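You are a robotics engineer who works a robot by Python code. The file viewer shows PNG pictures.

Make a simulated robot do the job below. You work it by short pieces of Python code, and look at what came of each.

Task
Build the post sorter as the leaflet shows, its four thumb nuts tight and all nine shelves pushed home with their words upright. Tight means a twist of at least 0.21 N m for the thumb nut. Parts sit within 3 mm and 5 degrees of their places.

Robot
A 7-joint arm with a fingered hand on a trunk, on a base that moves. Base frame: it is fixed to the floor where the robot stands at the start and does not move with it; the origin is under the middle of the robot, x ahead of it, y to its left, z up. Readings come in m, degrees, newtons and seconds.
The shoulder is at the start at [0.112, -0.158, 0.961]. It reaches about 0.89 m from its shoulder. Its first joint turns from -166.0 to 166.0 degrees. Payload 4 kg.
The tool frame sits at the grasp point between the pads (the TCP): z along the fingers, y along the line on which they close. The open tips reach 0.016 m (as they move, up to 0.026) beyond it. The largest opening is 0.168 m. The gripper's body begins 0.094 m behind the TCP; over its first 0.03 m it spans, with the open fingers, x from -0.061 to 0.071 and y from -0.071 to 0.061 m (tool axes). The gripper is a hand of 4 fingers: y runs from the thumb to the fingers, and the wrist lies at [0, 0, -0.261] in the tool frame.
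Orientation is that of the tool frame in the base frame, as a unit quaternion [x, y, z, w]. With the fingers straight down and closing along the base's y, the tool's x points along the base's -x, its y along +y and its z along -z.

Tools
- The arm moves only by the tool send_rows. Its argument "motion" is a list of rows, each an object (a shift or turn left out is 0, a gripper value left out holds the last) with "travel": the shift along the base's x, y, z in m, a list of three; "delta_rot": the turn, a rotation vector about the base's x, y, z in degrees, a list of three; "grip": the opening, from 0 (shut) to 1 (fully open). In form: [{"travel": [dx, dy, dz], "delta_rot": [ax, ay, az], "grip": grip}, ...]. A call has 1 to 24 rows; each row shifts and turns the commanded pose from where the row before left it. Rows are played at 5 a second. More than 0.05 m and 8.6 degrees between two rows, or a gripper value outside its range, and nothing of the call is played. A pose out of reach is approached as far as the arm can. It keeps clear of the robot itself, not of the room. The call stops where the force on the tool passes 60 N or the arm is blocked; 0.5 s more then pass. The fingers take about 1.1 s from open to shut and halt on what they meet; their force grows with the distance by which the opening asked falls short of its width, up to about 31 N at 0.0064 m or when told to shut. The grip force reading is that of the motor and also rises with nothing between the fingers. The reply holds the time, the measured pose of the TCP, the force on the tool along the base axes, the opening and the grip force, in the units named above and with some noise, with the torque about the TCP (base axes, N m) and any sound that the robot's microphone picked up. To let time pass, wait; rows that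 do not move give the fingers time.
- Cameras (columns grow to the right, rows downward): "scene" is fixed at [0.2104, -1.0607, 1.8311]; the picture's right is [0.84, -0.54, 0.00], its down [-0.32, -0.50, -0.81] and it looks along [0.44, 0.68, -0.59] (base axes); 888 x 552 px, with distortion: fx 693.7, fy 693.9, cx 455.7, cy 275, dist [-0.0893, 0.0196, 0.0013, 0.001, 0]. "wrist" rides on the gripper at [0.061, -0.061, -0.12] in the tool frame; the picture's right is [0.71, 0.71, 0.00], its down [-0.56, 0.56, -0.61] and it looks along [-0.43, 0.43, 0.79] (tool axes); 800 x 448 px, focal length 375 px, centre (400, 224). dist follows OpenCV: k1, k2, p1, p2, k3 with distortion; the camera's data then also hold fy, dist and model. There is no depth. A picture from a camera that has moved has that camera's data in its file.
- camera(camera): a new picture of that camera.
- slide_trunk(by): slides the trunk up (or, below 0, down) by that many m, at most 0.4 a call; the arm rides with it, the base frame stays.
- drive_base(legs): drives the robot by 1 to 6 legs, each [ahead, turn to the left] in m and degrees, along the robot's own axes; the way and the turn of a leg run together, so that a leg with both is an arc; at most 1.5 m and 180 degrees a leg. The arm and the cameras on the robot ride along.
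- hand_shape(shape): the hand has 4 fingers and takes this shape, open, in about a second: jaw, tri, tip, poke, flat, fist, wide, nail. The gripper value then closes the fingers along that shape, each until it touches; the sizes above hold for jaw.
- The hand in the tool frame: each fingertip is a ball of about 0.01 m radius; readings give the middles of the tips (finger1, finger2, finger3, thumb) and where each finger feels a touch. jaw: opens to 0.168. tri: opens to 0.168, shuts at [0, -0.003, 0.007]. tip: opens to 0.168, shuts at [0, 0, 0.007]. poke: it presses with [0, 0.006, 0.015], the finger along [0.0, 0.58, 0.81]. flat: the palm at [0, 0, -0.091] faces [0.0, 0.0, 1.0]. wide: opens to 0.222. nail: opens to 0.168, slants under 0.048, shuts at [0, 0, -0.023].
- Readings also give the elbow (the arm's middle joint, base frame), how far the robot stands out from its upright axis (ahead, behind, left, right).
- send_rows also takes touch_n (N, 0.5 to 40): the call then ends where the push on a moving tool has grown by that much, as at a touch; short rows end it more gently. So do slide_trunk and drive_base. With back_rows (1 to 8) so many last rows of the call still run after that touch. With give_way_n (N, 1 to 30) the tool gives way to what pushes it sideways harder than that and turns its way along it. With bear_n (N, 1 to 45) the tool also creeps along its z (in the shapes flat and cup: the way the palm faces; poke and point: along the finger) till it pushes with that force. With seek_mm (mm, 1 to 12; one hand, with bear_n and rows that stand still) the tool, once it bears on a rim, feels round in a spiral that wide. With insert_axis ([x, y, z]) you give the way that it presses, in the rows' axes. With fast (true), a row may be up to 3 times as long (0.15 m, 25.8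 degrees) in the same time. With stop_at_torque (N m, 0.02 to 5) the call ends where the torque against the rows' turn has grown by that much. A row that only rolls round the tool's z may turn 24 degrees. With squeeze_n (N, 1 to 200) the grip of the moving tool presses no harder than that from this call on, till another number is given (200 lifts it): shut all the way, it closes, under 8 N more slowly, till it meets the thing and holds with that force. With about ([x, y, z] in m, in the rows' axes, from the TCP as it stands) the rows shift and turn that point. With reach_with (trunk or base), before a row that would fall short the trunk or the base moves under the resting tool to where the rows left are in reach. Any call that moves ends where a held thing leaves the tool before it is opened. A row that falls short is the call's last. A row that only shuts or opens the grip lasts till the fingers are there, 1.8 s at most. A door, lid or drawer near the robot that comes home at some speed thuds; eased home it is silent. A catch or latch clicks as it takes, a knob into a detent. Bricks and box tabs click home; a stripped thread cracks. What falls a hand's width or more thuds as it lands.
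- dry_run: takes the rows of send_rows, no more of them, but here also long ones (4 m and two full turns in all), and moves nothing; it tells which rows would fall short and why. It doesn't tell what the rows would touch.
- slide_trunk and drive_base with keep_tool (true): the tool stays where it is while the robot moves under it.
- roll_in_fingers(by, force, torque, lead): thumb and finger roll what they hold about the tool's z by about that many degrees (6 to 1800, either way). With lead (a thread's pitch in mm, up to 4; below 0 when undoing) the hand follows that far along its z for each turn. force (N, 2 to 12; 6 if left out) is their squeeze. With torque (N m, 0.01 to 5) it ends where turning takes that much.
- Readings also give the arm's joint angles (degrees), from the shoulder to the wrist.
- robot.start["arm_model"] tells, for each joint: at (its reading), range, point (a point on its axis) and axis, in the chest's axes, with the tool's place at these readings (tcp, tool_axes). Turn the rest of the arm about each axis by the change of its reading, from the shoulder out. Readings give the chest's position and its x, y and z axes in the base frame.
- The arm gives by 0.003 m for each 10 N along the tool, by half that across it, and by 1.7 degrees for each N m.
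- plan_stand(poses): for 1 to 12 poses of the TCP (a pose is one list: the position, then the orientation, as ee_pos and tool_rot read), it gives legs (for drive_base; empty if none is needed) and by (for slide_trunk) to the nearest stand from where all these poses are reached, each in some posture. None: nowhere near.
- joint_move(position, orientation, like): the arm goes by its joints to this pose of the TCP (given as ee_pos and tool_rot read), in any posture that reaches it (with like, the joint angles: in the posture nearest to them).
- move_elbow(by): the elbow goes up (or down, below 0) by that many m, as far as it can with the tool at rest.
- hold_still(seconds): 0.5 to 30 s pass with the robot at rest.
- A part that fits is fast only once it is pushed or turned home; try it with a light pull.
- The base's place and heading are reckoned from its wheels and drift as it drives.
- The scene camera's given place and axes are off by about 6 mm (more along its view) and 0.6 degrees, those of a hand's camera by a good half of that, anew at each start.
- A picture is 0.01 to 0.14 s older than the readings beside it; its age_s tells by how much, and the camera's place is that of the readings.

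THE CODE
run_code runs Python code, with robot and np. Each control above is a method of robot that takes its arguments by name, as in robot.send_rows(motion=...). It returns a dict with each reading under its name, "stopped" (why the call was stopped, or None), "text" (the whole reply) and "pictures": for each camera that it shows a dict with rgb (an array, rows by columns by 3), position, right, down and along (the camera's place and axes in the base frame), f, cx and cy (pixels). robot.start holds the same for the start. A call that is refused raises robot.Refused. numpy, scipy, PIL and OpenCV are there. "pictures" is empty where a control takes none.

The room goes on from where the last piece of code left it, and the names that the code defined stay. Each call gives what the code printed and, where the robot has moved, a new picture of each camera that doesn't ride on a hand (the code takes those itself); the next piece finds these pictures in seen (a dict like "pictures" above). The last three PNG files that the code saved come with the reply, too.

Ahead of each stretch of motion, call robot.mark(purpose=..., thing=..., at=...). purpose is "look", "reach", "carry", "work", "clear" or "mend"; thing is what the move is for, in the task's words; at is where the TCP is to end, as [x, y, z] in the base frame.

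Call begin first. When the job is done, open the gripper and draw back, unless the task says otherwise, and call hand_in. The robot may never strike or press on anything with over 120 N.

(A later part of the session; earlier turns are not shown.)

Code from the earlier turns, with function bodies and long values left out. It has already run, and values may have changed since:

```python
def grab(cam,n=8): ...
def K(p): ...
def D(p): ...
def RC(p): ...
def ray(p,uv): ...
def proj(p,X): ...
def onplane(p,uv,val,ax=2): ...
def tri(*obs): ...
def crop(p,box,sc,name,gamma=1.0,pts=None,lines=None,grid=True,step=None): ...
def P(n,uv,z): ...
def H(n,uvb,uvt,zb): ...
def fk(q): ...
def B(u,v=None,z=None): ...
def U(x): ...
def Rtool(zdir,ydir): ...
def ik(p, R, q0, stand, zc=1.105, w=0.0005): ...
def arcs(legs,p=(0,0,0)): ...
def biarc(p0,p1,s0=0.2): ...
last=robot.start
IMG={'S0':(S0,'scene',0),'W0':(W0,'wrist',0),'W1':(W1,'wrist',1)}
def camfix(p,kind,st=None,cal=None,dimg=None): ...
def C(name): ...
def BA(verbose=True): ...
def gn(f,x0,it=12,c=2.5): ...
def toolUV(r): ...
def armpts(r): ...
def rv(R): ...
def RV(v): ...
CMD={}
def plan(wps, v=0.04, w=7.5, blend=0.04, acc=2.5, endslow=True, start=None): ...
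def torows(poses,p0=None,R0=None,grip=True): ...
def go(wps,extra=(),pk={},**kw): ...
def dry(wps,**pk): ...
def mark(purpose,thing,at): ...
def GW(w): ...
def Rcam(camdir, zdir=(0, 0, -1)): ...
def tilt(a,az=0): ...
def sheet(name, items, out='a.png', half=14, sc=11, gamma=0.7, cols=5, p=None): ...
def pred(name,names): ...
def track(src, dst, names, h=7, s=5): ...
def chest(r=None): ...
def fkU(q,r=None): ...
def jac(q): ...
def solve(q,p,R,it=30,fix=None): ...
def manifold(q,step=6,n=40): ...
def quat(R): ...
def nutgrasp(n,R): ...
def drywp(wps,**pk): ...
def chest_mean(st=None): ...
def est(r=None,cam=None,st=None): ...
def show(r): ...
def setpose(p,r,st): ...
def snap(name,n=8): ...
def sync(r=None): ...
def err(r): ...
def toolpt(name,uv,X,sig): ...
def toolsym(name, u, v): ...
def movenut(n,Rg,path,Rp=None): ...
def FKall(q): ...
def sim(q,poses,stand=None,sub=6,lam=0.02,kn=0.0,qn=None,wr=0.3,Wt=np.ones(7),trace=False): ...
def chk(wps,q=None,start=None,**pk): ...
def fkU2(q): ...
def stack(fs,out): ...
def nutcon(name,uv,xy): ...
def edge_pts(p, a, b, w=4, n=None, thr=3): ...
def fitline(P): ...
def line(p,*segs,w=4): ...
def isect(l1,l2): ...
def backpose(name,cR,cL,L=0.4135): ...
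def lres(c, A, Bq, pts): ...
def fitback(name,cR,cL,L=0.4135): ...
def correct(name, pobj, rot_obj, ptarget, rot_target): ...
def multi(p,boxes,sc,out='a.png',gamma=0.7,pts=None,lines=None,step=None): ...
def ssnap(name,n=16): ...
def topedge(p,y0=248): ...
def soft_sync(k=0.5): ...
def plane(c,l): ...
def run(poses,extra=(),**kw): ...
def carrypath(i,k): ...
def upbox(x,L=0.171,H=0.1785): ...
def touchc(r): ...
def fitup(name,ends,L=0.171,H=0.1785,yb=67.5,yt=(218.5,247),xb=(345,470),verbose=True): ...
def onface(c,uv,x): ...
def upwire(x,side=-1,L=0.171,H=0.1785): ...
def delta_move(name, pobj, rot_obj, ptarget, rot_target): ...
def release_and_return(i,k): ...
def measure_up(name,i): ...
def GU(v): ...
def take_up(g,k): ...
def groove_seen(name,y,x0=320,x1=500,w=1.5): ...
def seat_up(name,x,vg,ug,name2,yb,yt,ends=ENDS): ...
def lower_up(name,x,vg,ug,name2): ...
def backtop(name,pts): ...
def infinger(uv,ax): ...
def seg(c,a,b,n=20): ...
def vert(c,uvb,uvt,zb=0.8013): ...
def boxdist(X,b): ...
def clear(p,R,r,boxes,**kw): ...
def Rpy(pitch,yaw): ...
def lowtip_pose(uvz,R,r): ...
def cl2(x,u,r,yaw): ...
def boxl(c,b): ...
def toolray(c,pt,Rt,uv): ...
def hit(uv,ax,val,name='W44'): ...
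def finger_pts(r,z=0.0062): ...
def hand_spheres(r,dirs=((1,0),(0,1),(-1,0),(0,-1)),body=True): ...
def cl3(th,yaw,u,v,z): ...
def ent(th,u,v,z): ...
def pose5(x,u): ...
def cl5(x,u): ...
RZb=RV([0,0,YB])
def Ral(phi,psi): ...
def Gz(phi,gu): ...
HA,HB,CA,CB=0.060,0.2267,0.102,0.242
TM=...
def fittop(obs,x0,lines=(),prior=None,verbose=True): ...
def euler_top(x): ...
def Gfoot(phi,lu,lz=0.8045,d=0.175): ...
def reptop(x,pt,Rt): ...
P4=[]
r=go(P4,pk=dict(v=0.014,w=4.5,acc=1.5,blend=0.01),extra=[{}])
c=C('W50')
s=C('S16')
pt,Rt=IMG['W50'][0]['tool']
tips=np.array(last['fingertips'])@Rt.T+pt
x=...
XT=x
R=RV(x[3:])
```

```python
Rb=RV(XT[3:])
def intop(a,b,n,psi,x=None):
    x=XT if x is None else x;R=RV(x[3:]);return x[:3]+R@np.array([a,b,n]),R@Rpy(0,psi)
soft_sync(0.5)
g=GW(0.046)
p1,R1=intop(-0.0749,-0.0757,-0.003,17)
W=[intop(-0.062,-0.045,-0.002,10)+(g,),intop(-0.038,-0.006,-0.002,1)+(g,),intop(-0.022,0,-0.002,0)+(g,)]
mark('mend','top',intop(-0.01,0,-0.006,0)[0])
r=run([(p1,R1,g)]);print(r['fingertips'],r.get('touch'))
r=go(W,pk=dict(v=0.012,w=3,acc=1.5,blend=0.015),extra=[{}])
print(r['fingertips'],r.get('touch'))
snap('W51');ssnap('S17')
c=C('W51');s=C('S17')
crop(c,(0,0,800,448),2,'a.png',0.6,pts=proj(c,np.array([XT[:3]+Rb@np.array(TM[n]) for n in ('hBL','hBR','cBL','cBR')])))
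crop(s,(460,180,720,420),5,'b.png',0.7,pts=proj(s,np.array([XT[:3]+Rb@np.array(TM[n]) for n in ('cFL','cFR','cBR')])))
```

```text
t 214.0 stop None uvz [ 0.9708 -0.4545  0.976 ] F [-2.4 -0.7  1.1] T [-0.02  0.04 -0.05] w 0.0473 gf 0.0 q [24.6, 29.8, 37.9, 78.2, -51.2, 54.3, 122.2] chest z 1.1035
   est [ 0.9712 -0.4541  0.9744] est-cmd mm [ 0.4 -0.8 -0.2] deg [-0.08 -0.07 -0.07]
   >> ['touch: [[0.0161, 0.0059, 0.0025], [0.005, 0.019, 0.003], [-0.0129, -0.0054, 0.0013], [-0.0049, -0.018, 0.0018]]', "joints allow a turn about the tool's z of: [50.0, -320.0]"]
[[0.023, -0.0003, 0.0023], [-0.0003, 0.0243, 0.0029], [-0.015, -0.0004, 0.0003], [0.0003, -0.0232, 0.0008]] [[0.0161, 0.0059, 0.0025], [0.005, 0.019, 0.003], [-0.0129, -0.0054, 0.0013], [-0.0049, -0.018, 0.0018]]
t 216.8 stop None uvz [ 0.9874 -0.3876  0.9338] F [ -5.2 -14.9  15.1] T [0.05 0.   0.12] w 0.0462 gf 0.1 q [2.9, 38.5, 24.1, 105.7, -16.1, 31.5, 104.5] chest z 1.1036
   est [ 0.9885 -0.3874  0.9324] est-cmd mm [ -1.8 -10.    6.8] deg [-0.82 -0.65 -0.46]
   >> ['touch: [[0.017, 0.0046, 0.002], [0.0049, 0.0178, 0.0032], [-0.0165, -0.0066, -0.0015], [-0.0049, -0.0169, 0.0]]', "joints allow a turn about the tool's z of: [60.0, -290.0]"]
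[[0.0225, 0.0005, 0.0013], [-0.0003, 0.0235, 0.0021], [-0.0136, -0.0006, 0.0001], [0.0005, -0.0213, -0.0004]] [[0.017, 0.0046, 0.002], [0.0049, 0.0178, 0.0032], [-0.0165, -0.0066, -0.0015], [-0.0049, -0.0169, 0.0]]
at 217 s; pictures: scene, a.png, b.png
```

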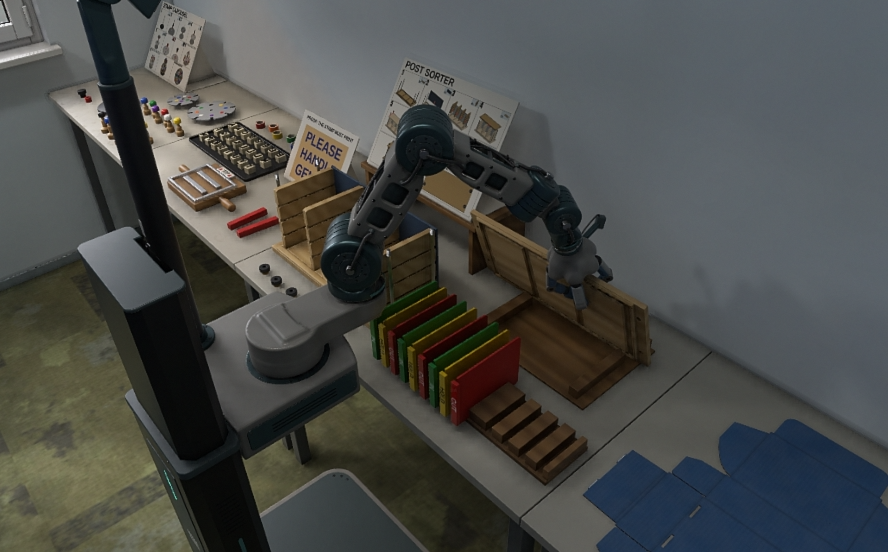

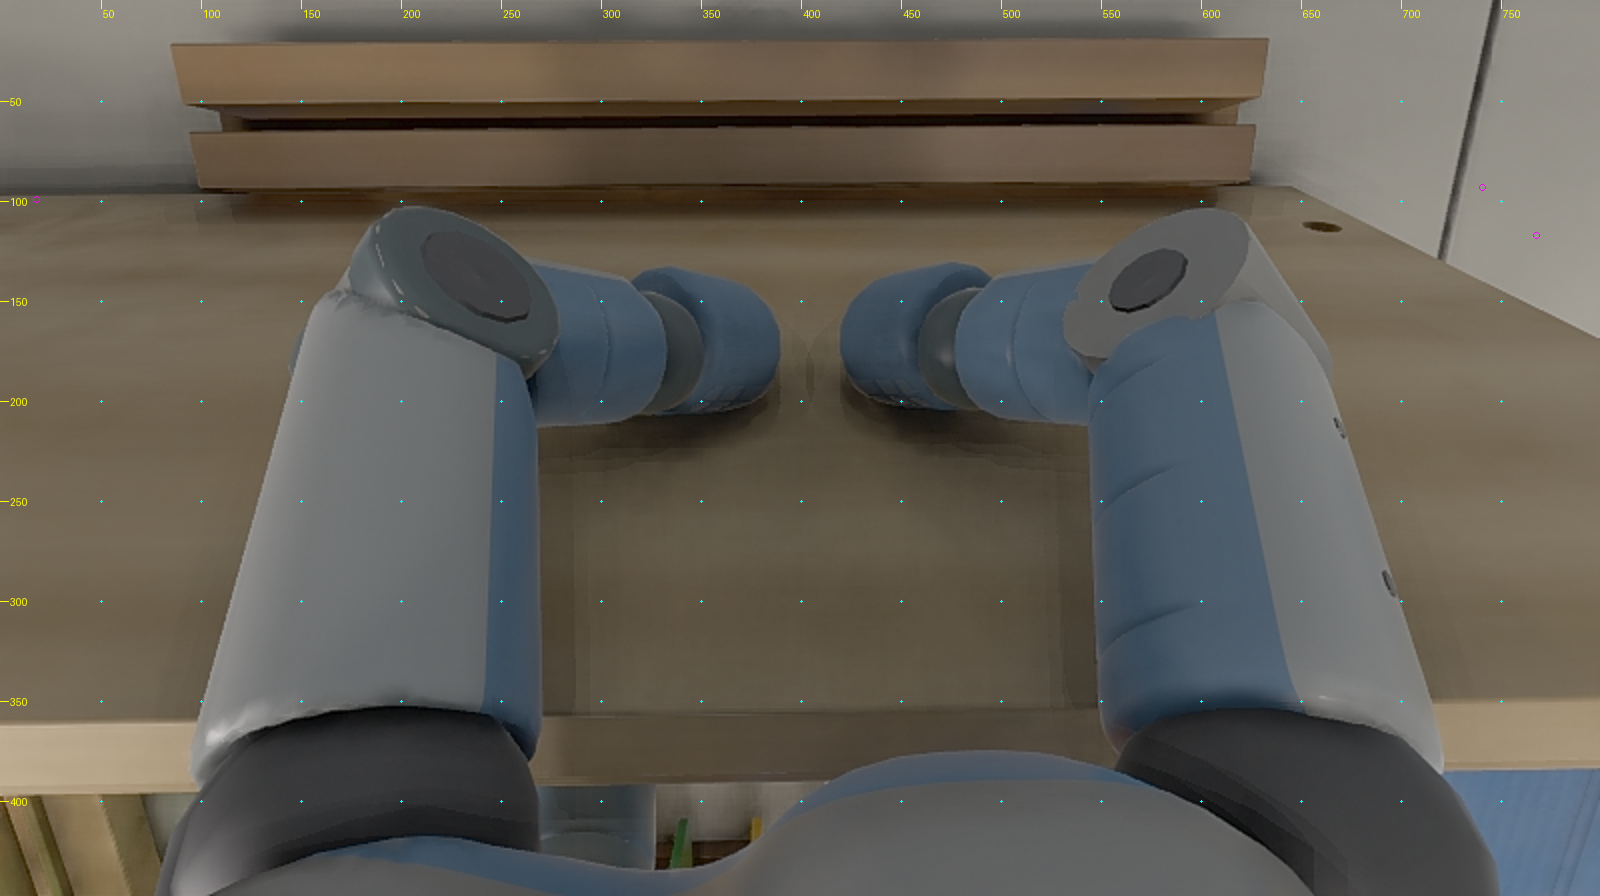

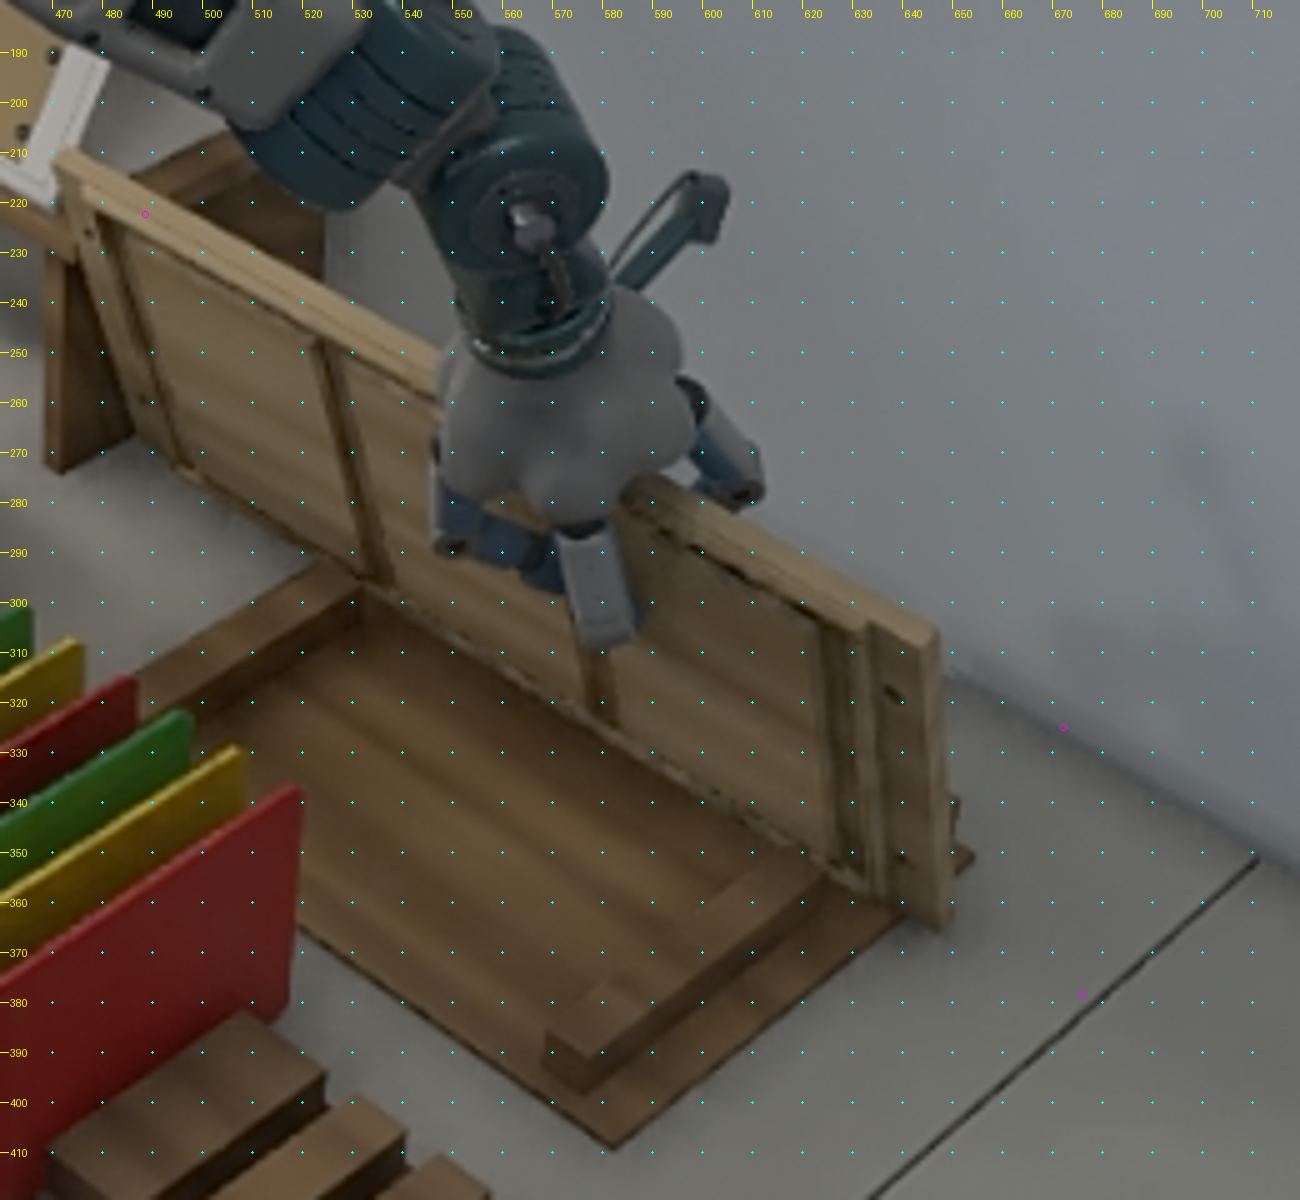

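```python
pt,Rt=IMG['W51'][0]['tool']
x=fittop([(s,'cFR',(647,305),1),(s,'cFL',(473,208.7),1),(s,(-HA,-HB,-0.010),(638,318),1),(s,(HA,-HB,-0.010),(640,351.5),0.5),(c,'hBR',(660.5,113),1),(c,'cBR',(645,93),0.5)],XT,lines=[(c,TM['cFL'],TM['cFR'],[(10,362),(90,360.5),(300,357),(500,354),(780,349)],0.5),(c,TM['cBL'],TM['cBR'],[(10,97),(80,96.5),(630,93)],0.5)])
reptop(x,pt,Rt);XT=x
Rb=RV(x[3:]);a0,b0,n0=Rb.T@(pt-x[:3])
p1,R1=intop(a0-0.002,b0-0.004,n0+0.005,0)
mark('mend','top',p1)
pm=(p1+pt)/2
r=run([(pm+[0,0.001,0],R1,GW(0.048)),(p1,R1,GW(0.060))],extra=[{},{}]);print(r['fingertips'],r.get('touch'))
```

```text
centre [ 1.0054 -0.3129  0.9078] rot [-0.35 71.26  0.46] res [-0.1  0.3 -0.5 -0.4  0.2 -0.2  0.4 -0.1 -0.2  0.1  0.5 -0.1  0.  -0.  -0.   0.1 -0.   0.  -0.  -0. ]
{'yaw': np.float64(0.54), 'roll_leftup': np.float64(-0.01), 'phi': np.float64(71.26)}
tool in top frame [-0.0292 -0.0748 -0.0086] z [ 0.998 -0.017  0.061] lat [-0.017 -1.    -0.   ]
cFL [ 0.9704 -0.0712  1.0043] [ 0.9552 -0.0713  0.9992]
cFR [ 0.9749 -0.5551  1.0044] [ 0.9598 -0.5553  0.9993]
cBL [ 1.0359 -0.0706  0.8111] [ 1.0207 -0.0707  0.806 ]
cBR [ 1.0404 -0.5546  0.8112] [ 1.0253 -0.5547  0.8061]
t 218.1 stop None uvz [ 0.9917 -0.3937  0.9341] F [-1.3  1.1 -1.6] T [-0.02  0.    0.03] w 0.0617 gf 0.1 q [4.1, 36.1, 26.4, 100.2, -15.0, 37.7, 105.8] chest z 1.1031
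   est [ 0.9918 -0.3934  0.9339] est-cmd mm [-0.9 -1.6 -2.4] deg [-0.18 -0.09 -0.1 ]
   >> ['mean force: [-2.09, -0.15, -0.72]', 'touch: [-, [0.0066, 0.037, 0.0071], [-0.0375, -0.0066, 0.0066], -]', "joints allow a turn about the tool's z of: [60.0, -290.0]"]
[[0.0389, 0.0, 0.0066], [-0.0006, 0.0442, 0.0069], [-0.0435, 0.0, 0.0066], [-0.0009, -0.0386, 0.0068]] [None, [0.0066, 0.037, 0.0071], [-0.0375, -0.0066, 0.0066], None]
at 218 s; pictures: scene
```

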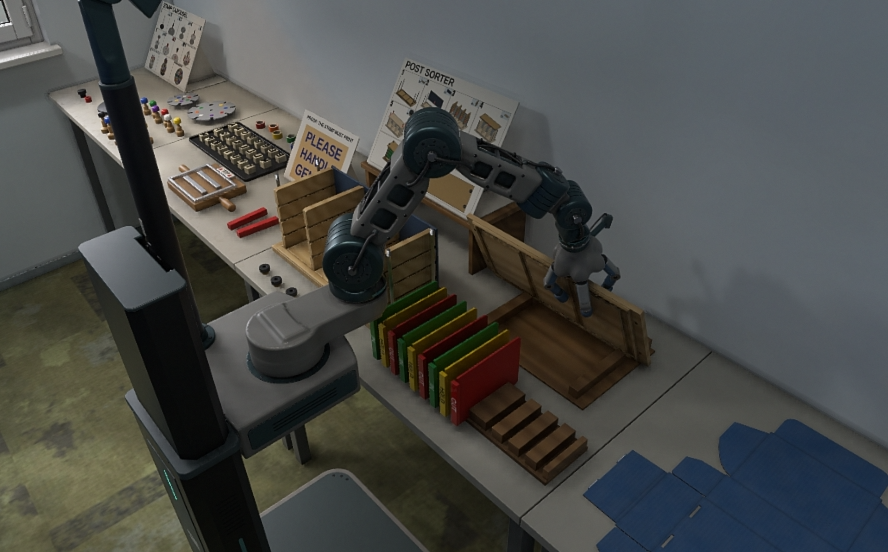

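```python
snap('W52');ssnap('S18')
c=C('W52');s=C('S18');pt,Rt=IMG['W52'][0]['tool']
crop(c,(0,0,800,448),2,'a.png',0.6)
multi(s,[(455,195,515,285),(615,290,675,380)],12,'b.png',gamma=0.6)
```

```text
at 219 s; pictures: a.png, b.png
```

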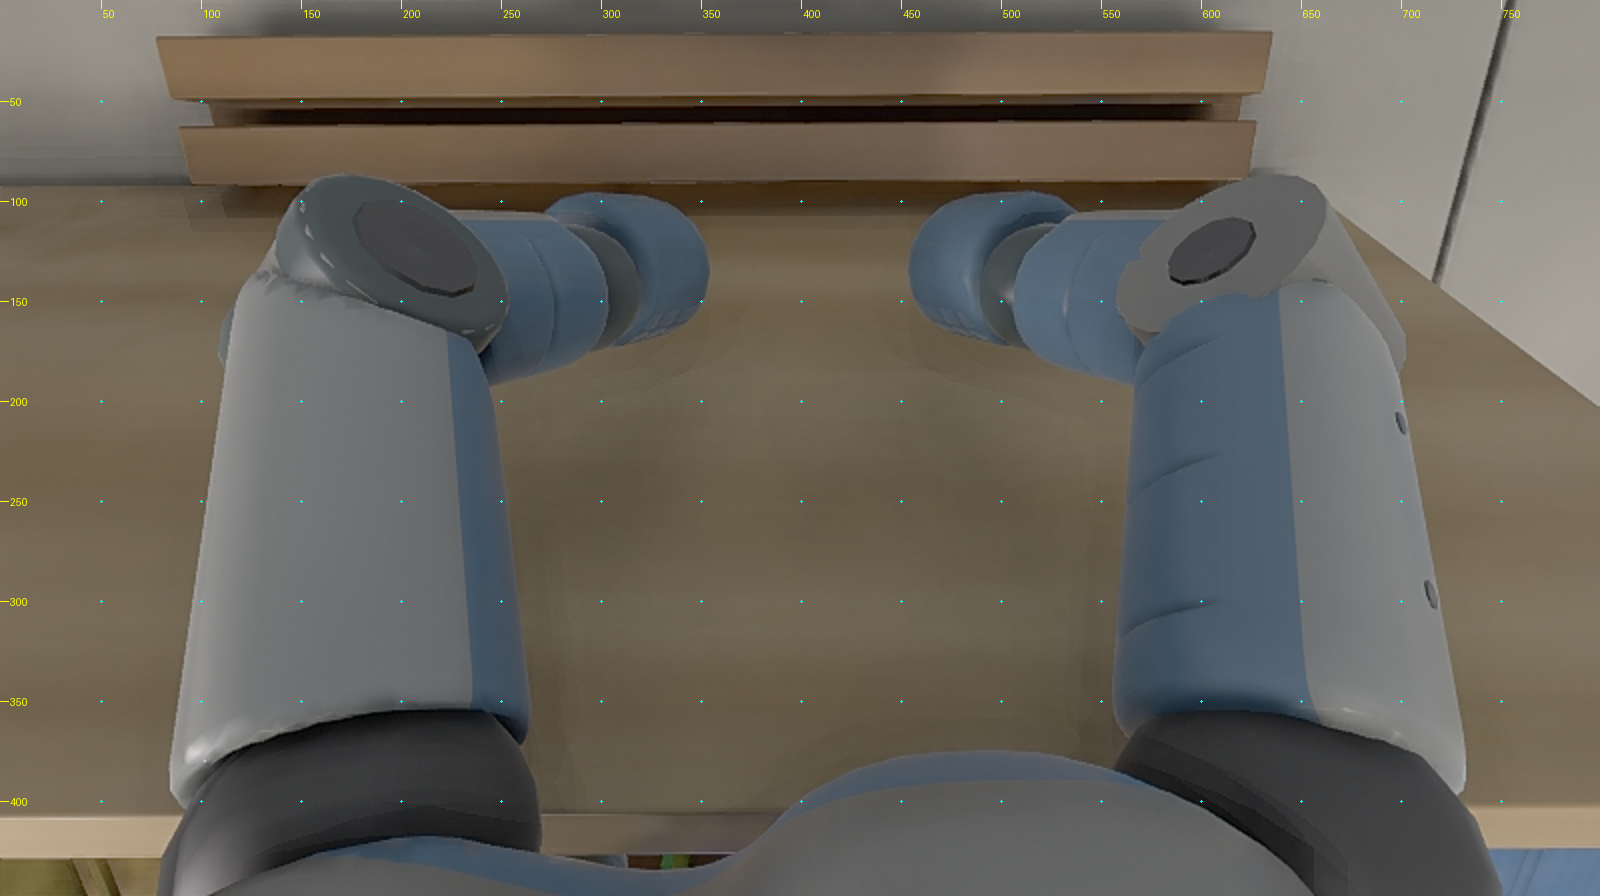

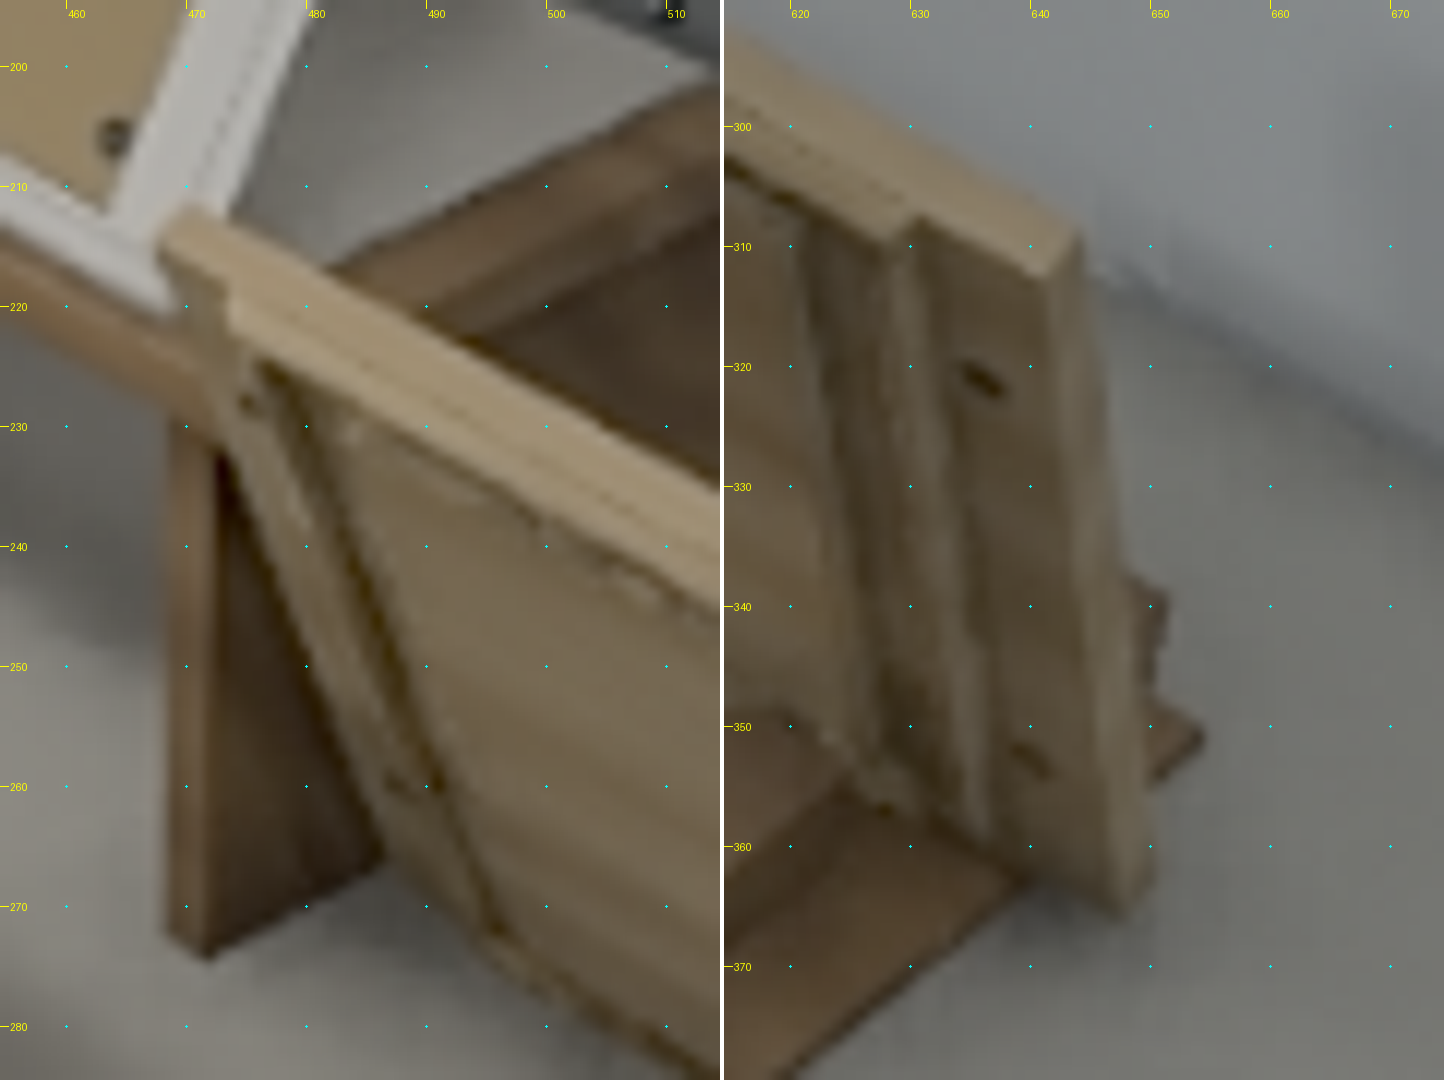

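```python
x=fittop([(s,'cFR',(644.5,308.3),1),(s,'cFL',(470.5,211),1),(s,(-HA,-HB,-0.010),(636,321.3),1),(s,(HA,-HB,-0.010),(640,353),0.5),(s,'cBR',(650.7,362.5),0.5)],XT,lines=[(c,TM['cFL'],TM['cFR'],[(10,407.5),(80,407),(300,406),(780,402)],0.5),(c,TM['cBL'],TM['cBR'],[(10,92.5),(80,92.3)],0.5),(c,TM['cFR'],TM['cBR'],[(670,106),(790,196)],0.5)])
reptop(x,pt,Rt);XT=x
Rb=RV(x[3:]);a0,b0,n0=Rb.T@(pt-x[:3])
print(((np.array(last['fingertips'])@Rt.T+pt-x[:3])@Rb).round(4))
```

```text
centre [ 0.9994 -0.315   0.9077] rot [-0.27 68.79  0.4 ] res [-0.1  0.6 -0.5 -0.3  0.3 -0.5  0.3 -0.2  0.1  0.3  0.1  0.   0.2 -0.2  0.  -0.   0.2 -0.1]
{'yaw': np.float64(0.46), 'roll_leftup': np.float64(0.0), 'phi': np.float64(68.79)}
tool in top frame [-0.0277 -0.0782  0.0022] z [ 0.999 -0.004 -0.041] lat [-0.004 -1.     0.001]
cFL [ 0.9606 -0.0733  1.0028] [ 0.9457 -0.0735  0.997 ]
cFR [ 0.9645 -0.5573  1.0028] [ 0.9495 -0.5574  0.997 ]
cBL [ 1.0344 -0.0727  0.8126] [ 1.0195 -0.0729  0.8068]
cBR [ 1.0383 -0.5567  0.8126] [ 1.0233 -0.5569  0.8068]
[[-0.0201 -0.1057  0.0294]
 [-0.0222 -0.109  -0.0297]
 [-0.0222 -0.0475 -0.0288]
 [-0.0197 -0.0503  0.0285]]
at 219 s; pictures: none, as the robot has not moved
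```

```python
soft_sync(0.5)
def intop2(a,b,n,dphi=0,x=None):
    x=XT if x is None else x;R=RV(x[3:]);return x[:3]+R@np.array([a,b,n]),R@RV([0,dphi,0])@Rpy(0,0)
mark('mend','top',intop2(-0.01,0,0)[0])
r=go([intop2(-0.026,-0.04,0.002,-1)+(None,),intop2(-0.02,0.0,0.002,-2)+(None,)],pk=dict(v=0.01,w=3,acc=1.0),touch_n=8,extra=[{}])
print(r['fingertips'],r.get('touch'))
snap('W53');ssnap('S19')
c=C('W53');s=C('S19');pt,Rt=IMG['W53'][0]['tool']
crop(c,(0,0,800,448),2,'a.png',0.6,pts=proj(c,np.array([XT[:3]+Rb@np.array(TM[n]) for n in ('hBL','hBR','cBL','cBR')])))
multi(s,[(455,195,515,285),(615,290,675,380)],12,'b.png',gamma=0.6,pts=proj(s,np.array([XT[:3]+Rb@np.array(TM[n]) for n in ('cFL','cFR','cBR')])))
```

```text
t 222.1 stop None uvz [ 0.9956 -0.3138  0.9278] F [-2.4  0.1 -1.2] T [-0.04 -0.    0.01] w 0.0608 gf 0.0 q [-3.9, 38.4, 20.1, 113.3, -14.1, 26.6, 108.8] chest z 1.1031
   est [ 0.9951 -0.3137  0.9271] est-cmd mm [1.1 1.4 0. ] deg [-0.29  0.31  0.36]
   >> ['touch: [-, [0.0061, 0.0342, 0.0068], [-0.0336, -0.0056, 0.0067], -]', "joints allow a turn about the tool's z of: [60.0, -290.0]"]
[[0.0389, 0.0, 0.0066], [-0.0006, 0.0401, 0.0071], [-0.0392, 0.0002, 0.0069], [-0.0009, -0.0386, 0.0068]] [None, [0.0061, 0.0342, 0.0068], [-0.0336, -0.0056, 0.0067], None]
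at 222 s; pictures: scene, a.png, b.png
```

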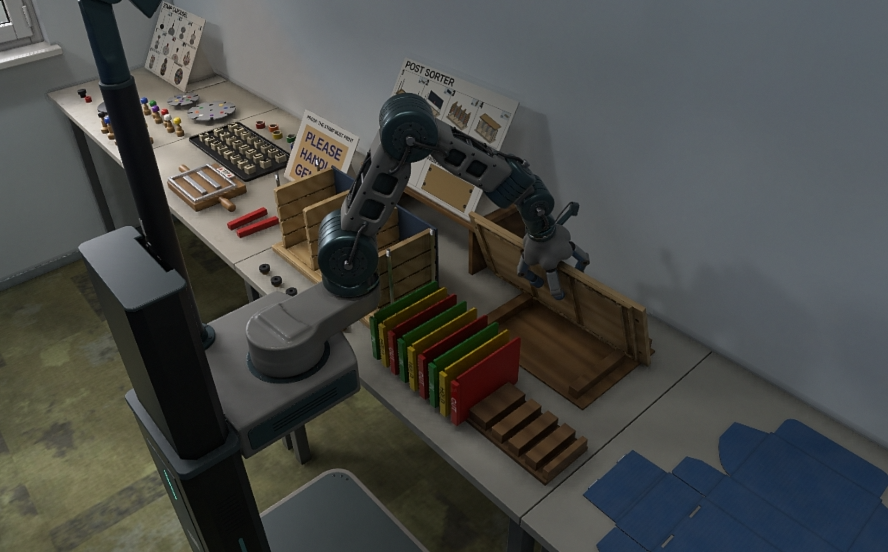

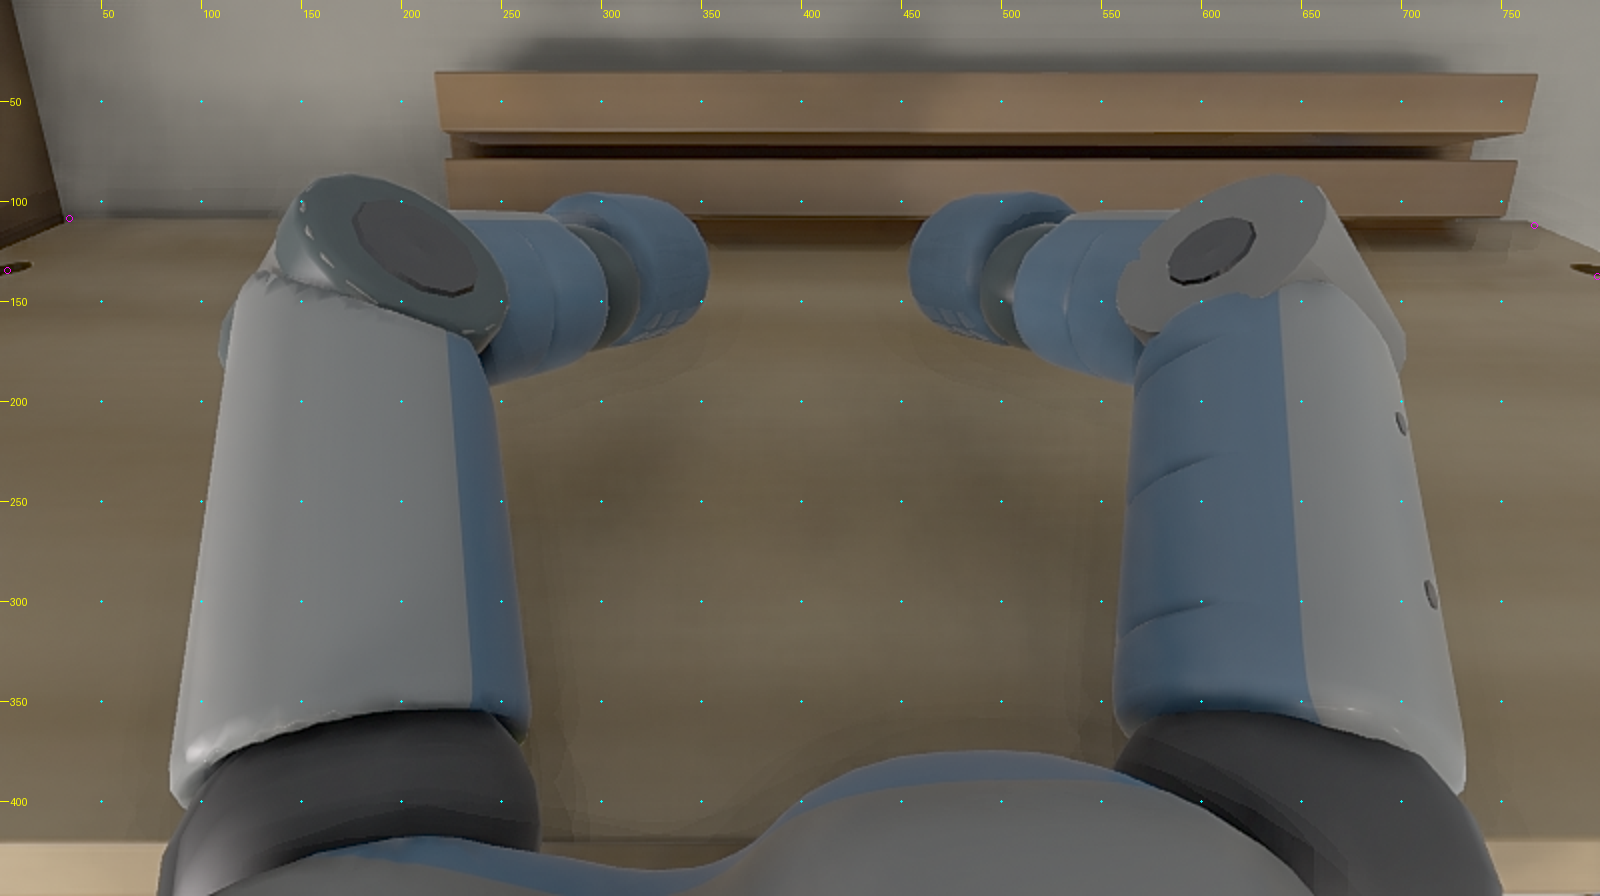

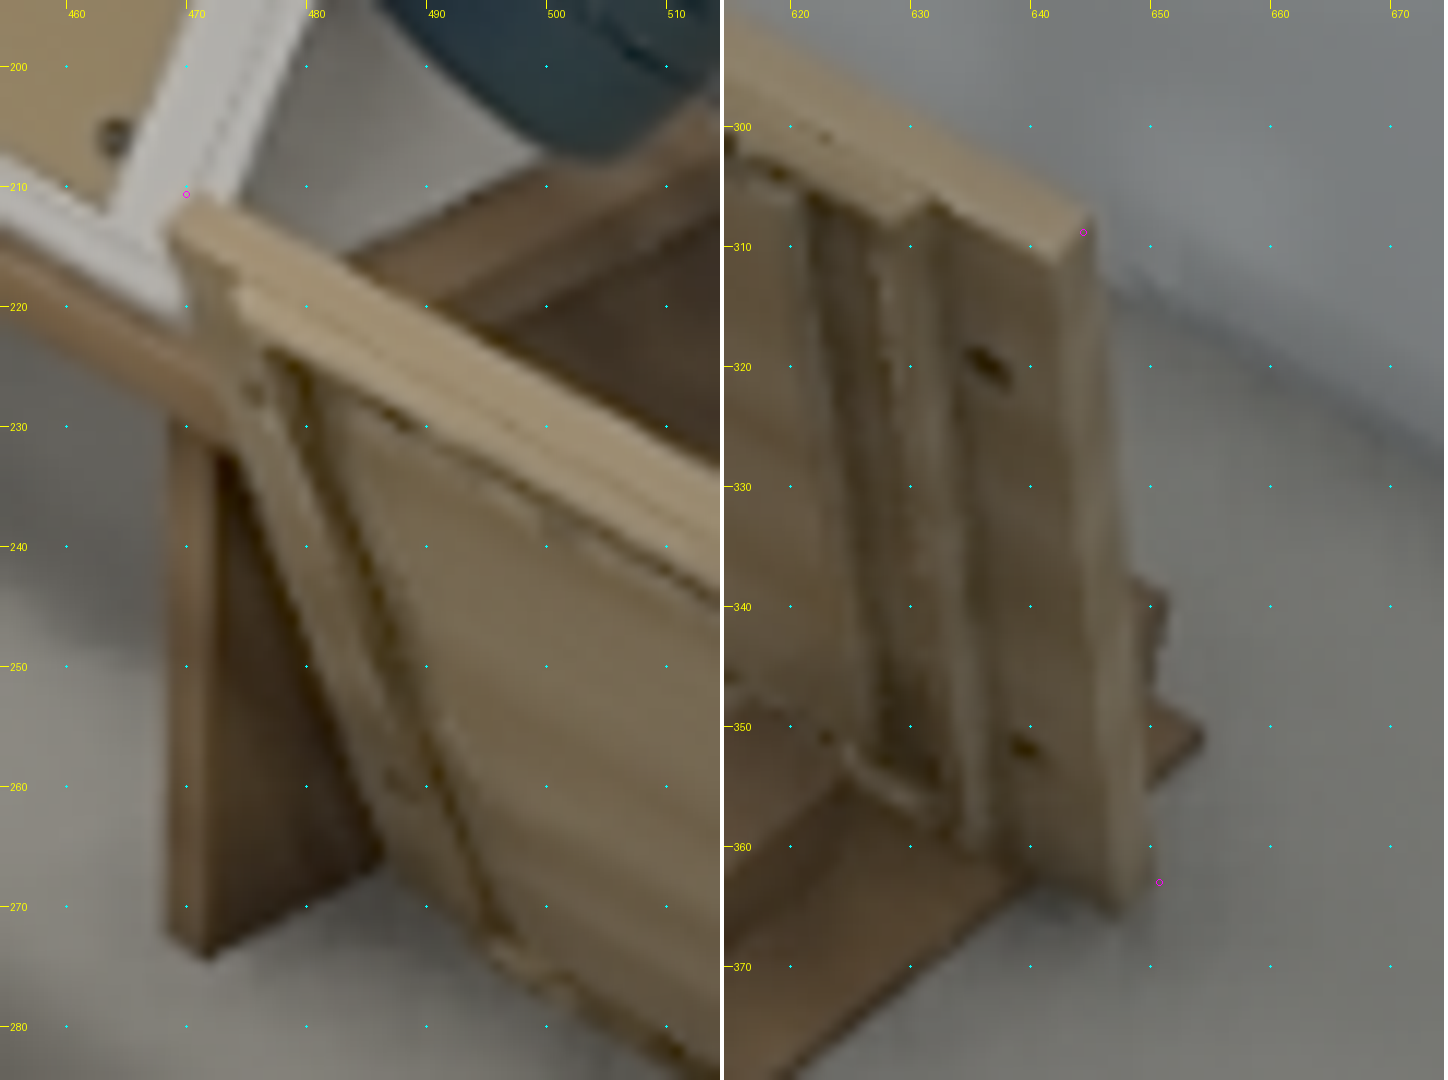

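```python
x=fittop([(s,'cFR',(645,307),1),(s,'cFL',(471,210.3),1),(s,(-HA,-HB,-0.010),(636.5,320),1),(c,'cBL',(33,109.5),1),(c,'cBR',(764.5,110.3),1),(c,'hBL',(3,133.5),0.5)],XT,lines=[(c,TM['cFL'],TM['cFR'],[(10,420.5),(70,420.5),(300,419.5),(780,419.5)],0.5)])
reptop(x,pt,Rt);XT=x
Rb=RV(x[3:]);a0,b0,n0=Rb.T@(pt-x[:3])
pcur=CMD['p'].copy()
tgt=pcur+Rb@np.array([0.0-a0,-b0,-0.003])
Rn=intop2(0,0,0,-1.5)[1]
r=go([(tgt,Rn,GW(0.052))],pk=dict(v=0.004,w=3,acc=1.0),touch_n=5,extra=[{}])
print(r['fingertips'],r.get('touch'));p_,R_=est();print(Rb.T@(p_-x[:3]))
```

```text
centre [ 1.0013 -0.3136  0.9075] rot [-0.42 69.63  0.51] res [ 0.1  0.4 -0.6 -0.3  0.3 -0.5  0.4 -0.2 -0.1  0.1 -0.6  0.1 -0.1 -0.  -0.2  0.3]
{'yaw': np.float64(0.62), 'roll_leftup': np.float64(-0.06), 'phi': np.float64(69.63)}
tool in top frame [-0.0208 -0.0004  0.0011] z [ 0.999 -0.003  0.045] lat [-0.003 -1.     0.004]
cFL [ 0.9632 -0.0719  1.0029] [ 0.9482 -0.072   0.9973]
cFR [ 0.9684 -0.5558  1.0034] [ 0.9534 -0.556   0.9978]
cBL [ 1.0342 -0.0713  0.8117] [ 1.0192 -0.0714  0.8061]
cBR [ 1.0394 -0.5552  0.8121] [ 1.0244 -0.5554  0.8066]
t 224.3 stop stopped in row 7: the force on the tool changed by as much as was asked; the commanded pose now lies on the row's line, as far along as the tool got uvz [ 0.9964 -0.3152  0.9137] F [-3.6  0.1  1. ] T [ 0.01  0.13 -0.04] w 0.0528 gf 0.1 q [-3.8, 37.8, 22.7, 112.4, -13.3, 25.7, 108.7] chest z 1.1031
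   est [ 0.9966 -0.3151  0.914 ] est-cmd mm [-0.3 -0.3 -0.1] deg [-0.15  0.36  0.11]
   >> ['touch: [-, [0.0057, 0.0324, 0.0077], [-0.0317, -0.0058, 0.0067], -]', "joints allow a turn about the tool's z of: [60.0, -290.0]"]
[[0.0354, 0.0, 0.007], [0.0, 0.0377, 0.0071], [-0.0374, -0.0001, 0.007], [0.0003, -0.0359, 0.0068]] [None, [0.0057, 0.0324, 0.0077], [-0.0317, -0.0058, 0.0067], None]
[-0.0077 -0.0015 -0.0022]
at 224 s; pictures: scene
```

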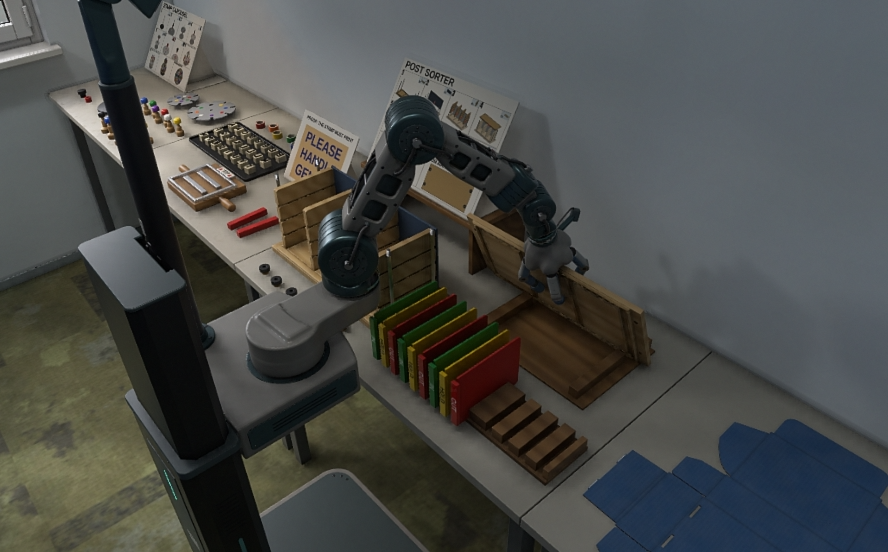

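```python
pcur=CMD['p'].copy()
r=run([(pcur+Rb@np.array([-0.0005,0.0005,-0.003]),intop2(0,0,0,-1.0)[1],GW(0.042)),(pcur+Rb@np.array([-0.0005,0.001,-0.006]),intop2(0,0,0,-0.3)[1],GW(0.032))],extra=[{'grip':0.0},{}],squeeze_n=200)
print(r['fingertips'],r.get('touch'))
snap('W54');c=C('W54');pt,Rt=IMG['W54'][0]['tool']
crop(c,(0,0,800,448),2,'a.png',0.6)
```

```text
t 226.0 stop None uvz [ 0.9915 -0.3129  0.9113] F [-2.5 -1.3 -0.9] T [ 0.03  0.1  -0.03] w 0.0395 gf 31.1 q [-4.0, 37.5, 22.7, 112.3, -12.3, 27.1, 108.7] chest z 1.1031
   est [ 0.9914 -0.3132  0.9116] est-cmd mm [ 0.4  0.6 -0.8] deg [-0.16  0.23  0.1 ]
   >> ['mean force: [-2.64, -1.1, 0.04]', 'touch: [[0.0141, 0.0041, 0.0025], [0.0034, 0.0203, 0.003], [-0.0199, -0.0041, 0.0031], [-0.0042, -0.015, 0.0022]]', "joints allow a turn about the tool's z of: [60.0, -290.0]"]
[[0.0186, 0.0004, 0.0023], [0.0, 0.0245, 0.0035], [-0.0247, -0.0001, 0.0037], [-0.0007, -0.0193, 0.0014]] [[0.0141, 0.0041, 0.0025], [0.0034, 0.0203, 0.003], [-0.0199, -0.0041, 0.0031], [-0.0042, -0.015, 0.0022]]
at 226 s; pictures: scene, a.png
```

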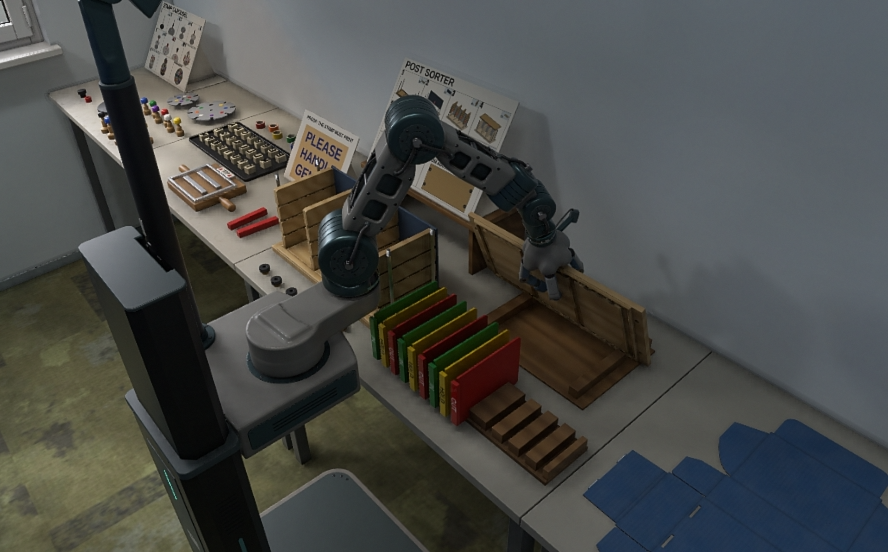

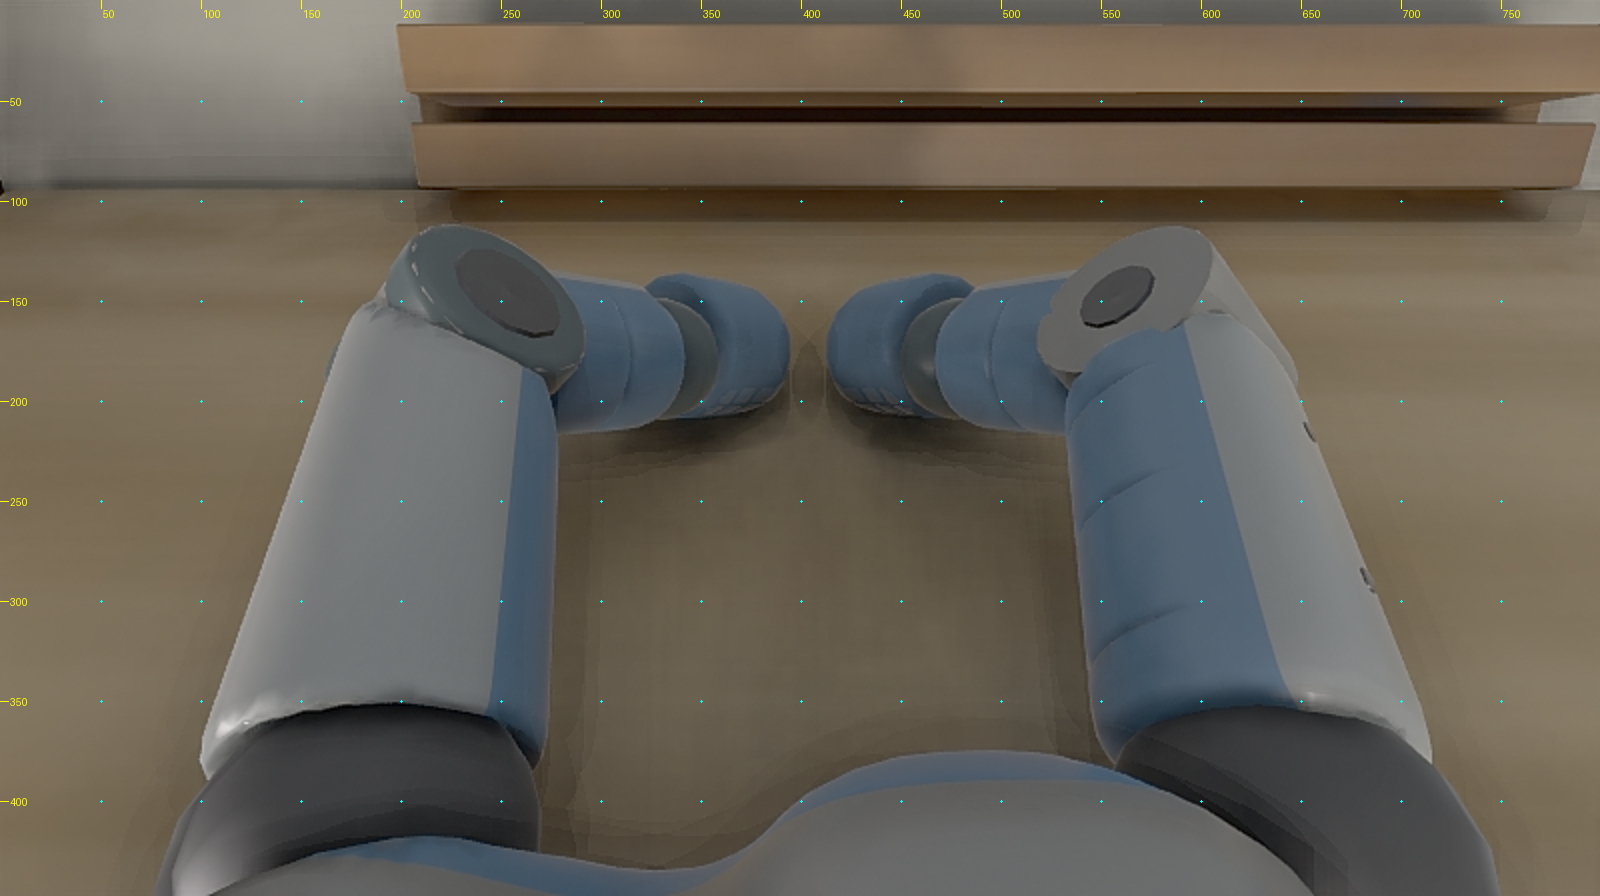

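```python
c0,Rc0=chest_mean();c0=c0-[0,0,last['trunk travel left (down, up)'][1]];print(c0,rv(Rc0))
def simw(q,start,wps,stand=None,**pk):
    ps=plan(wps,start=start,**pk);tr=sim(q,ps,stand=stand,lam=0.005,trace=True,sub=4)
    cc,RR=stand or (c0,Rc0);p,R,_,pts=FKall(tr[-1])
    print('rows',len(ps),'end',tr[-1].round(0),'err',round(np.linalg.norm(RR@p+cc-ps[-1][0]),4),' min',tr.min(0).round(0),'max',tr.max(0).round(0))
    return tr[-1],pts@RR.T+cc
def Rlev(phi): return RZb@RV([0,phi,0])@Rpy(0,0)
pc=CMD['p'].copy()
L1=[(pc+Rb@np.array([-0.045,-0.012,0]),CMD['R'],None),((0.955,-0.33,1.04),Rlev(58),None),((0.935,-0.33,1.13),Rlev(38),None)]
q1,pts=simw(last['joint angles'],None,L1,v=0.03,w=5)
for back in (0.30,0.36,0.42):
    stand=(c0-back*Rc0[:,0],Rc0);st=dict(p=np.array(L1[-1][0])-back*Rc0[:,0],R=L1[-1][1])
    q2,pts=simw(q1,st,[((0.70,-0.05,1.11),Rlev(10),None),((0.759,0.136,1.07),Rlev(0),None),((0.759,0.136,1.0),Rlev(0),None)],stand=stand)
    print(back,pts[1:6].round(3).tolist())
```

```text
[ 0.3629 -0.1451  1.1039] [-0.0051 -0.0052  0.6251]
rows 11 end [ 10.  56. -17. 132. -52.  25. 110.] err 0.0  min [ -4.  38. -17. 113. -52.  25. 108.] max [ 10.  56.  21. 132. -13.  34. 110.]
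rows 17 end [-91.  67.  56.  96.  44. -54. 172.] err 0.0  min [-91.  56. -26.  96. -52. -54. 107.] max [  8.  71.  56. 147.  44.  23. 172.]
0.3 [[0.119, 0.018, 1.024], [0.119, 0.018, 1.104], [0.336, 0.116, 1.219], [0.454, 0.17, 1.048], [0.498, 0.133, 1.0]]
rows 17 end [-74.  50.  58.  92.  41. -52. 170.] err 0.0  min [-74.  48. -20.  92. -51. -52. 110.] max [  8.  56.  58. 146.  41.  23. 170.]
0.36 [[0.108, 0.011, 1.024], [0.108, 0.011, 1.104], [0.327, 0.11, 1.214], [0.452, 0.167, 1.049], [0.498, 0.133, 1.0]]
rows 18 end [-61.  38.  61.  83.  36. -48. 164.] err 0.0  min [-61.  37. -18.  83. -51. -48. 110.] max [  8.  55.  61. 140.  36.  23. 164.]
0.42 [[0.082, -0.003, 1.024], [0.082, -0.003, 1.104], [0.308, 0.097, 1.199], [0.448, 0.159, 1.049], [0.498, 0.133, 1.0]]
at 226 s; pictures: none, as the robot has not moved
```

```python
L1=[(pc+Rb@np.array([-0.045,-0.012,0]),CMD['R'],None),((0.965,-0.33,1.03),Rlev(62),None),((0.965,-0.33,1.14),Rlev(48),None)]
q1,pts=simw(last['joint angles'],None,L1,v=0.03,w=5)
for back,left in ((0.34,0.17),(0.38,0.17),(0.38,0.21),(0.42,0.2)):
    d=-back*Rc0[:,0]+left*Rc0[:,1]
    stand=(c0+d,Rc0);st=dict(p=np.array(L1[-1][0])+d,R=L1[-1][1])
    q2,pts=simw(q1,st,[((0.72,0.03,1.12),Rlev(18),None),((0.759,0.136,1.07),Rlev(0),None),((0.759,0.136,1.0),Rlev(0),None)],stand=stand)
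    print(back,left,pts[1:6].round(3).tolist())
```

```text
rows 10 end [  5.  47.  -9. 114. -42.  38. 120.] err 0.0  min [ -4.  38.  -9. 113. -42.  28. 109.] max [  5.  47.  21. 115. -13.  38. 120.]
rows 13 end [-38.  40.  42. 128. -11. -80. 124.] err 0.0  min [-41.  40. -13. 116. -41. -80. 117.] max [  4.  48.  42. 139. -11.  35. 125.]
0.34 0.17 [[0.211, 0.126, 1.024], [0.211, 0.126, 1.104], [0.413, 0.121, 1.275], [0.485, 0.119, 1.072], [0.498, 0.133, 1.0]]
rows 13 end [-41.  42.  45. 117.  -3. -73. 132.] err 0.0  min [-41.  40. -11. 116. -41. -73. 119.] max [  4.  47.  45. 130.  -3.  35. 132.]
0.38 0.17 [[0.166, 0.131, 1.024], [0.166, 0.131, 1.104], [0.378, 0.13, 1.262], [0.476, 0.129, 1.071], [0.498, 0.133, 1.0]]
rows 13 end [-23.  28.  44. 123. -23. -77. 113.] err 0.0  min [-28.  28. -10. 116. -41. -77. 113.] max [  4.  47.  44. 130. -21.  35. 120.]
0.38 0.21 [[0.193, 0.128, 1.024], [0.193, 0.128, 1.104], [0.401, 0.112, 1.266], [0.481, 0.105, 1.067], [0.498, 0.133, 1.0]]
rows 13 end [-31.  35.  48. 111. -10. -68. 126.] err 0.0  min [-33.  35.  -9. 111. -41. -68. 119.] max [  4.  47.  48. 122.  -9.  35. 127.]
0.42 0.2 [[0.142, 0.139, 1.024], [0.142, 0.139, 1.104], [0.36, 0.128, 1.253], [0.471, 0.122, 1.069], [0.498, 0.133, 1.0]]
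at 226 s; pictures: none, as the robot has not moved
```

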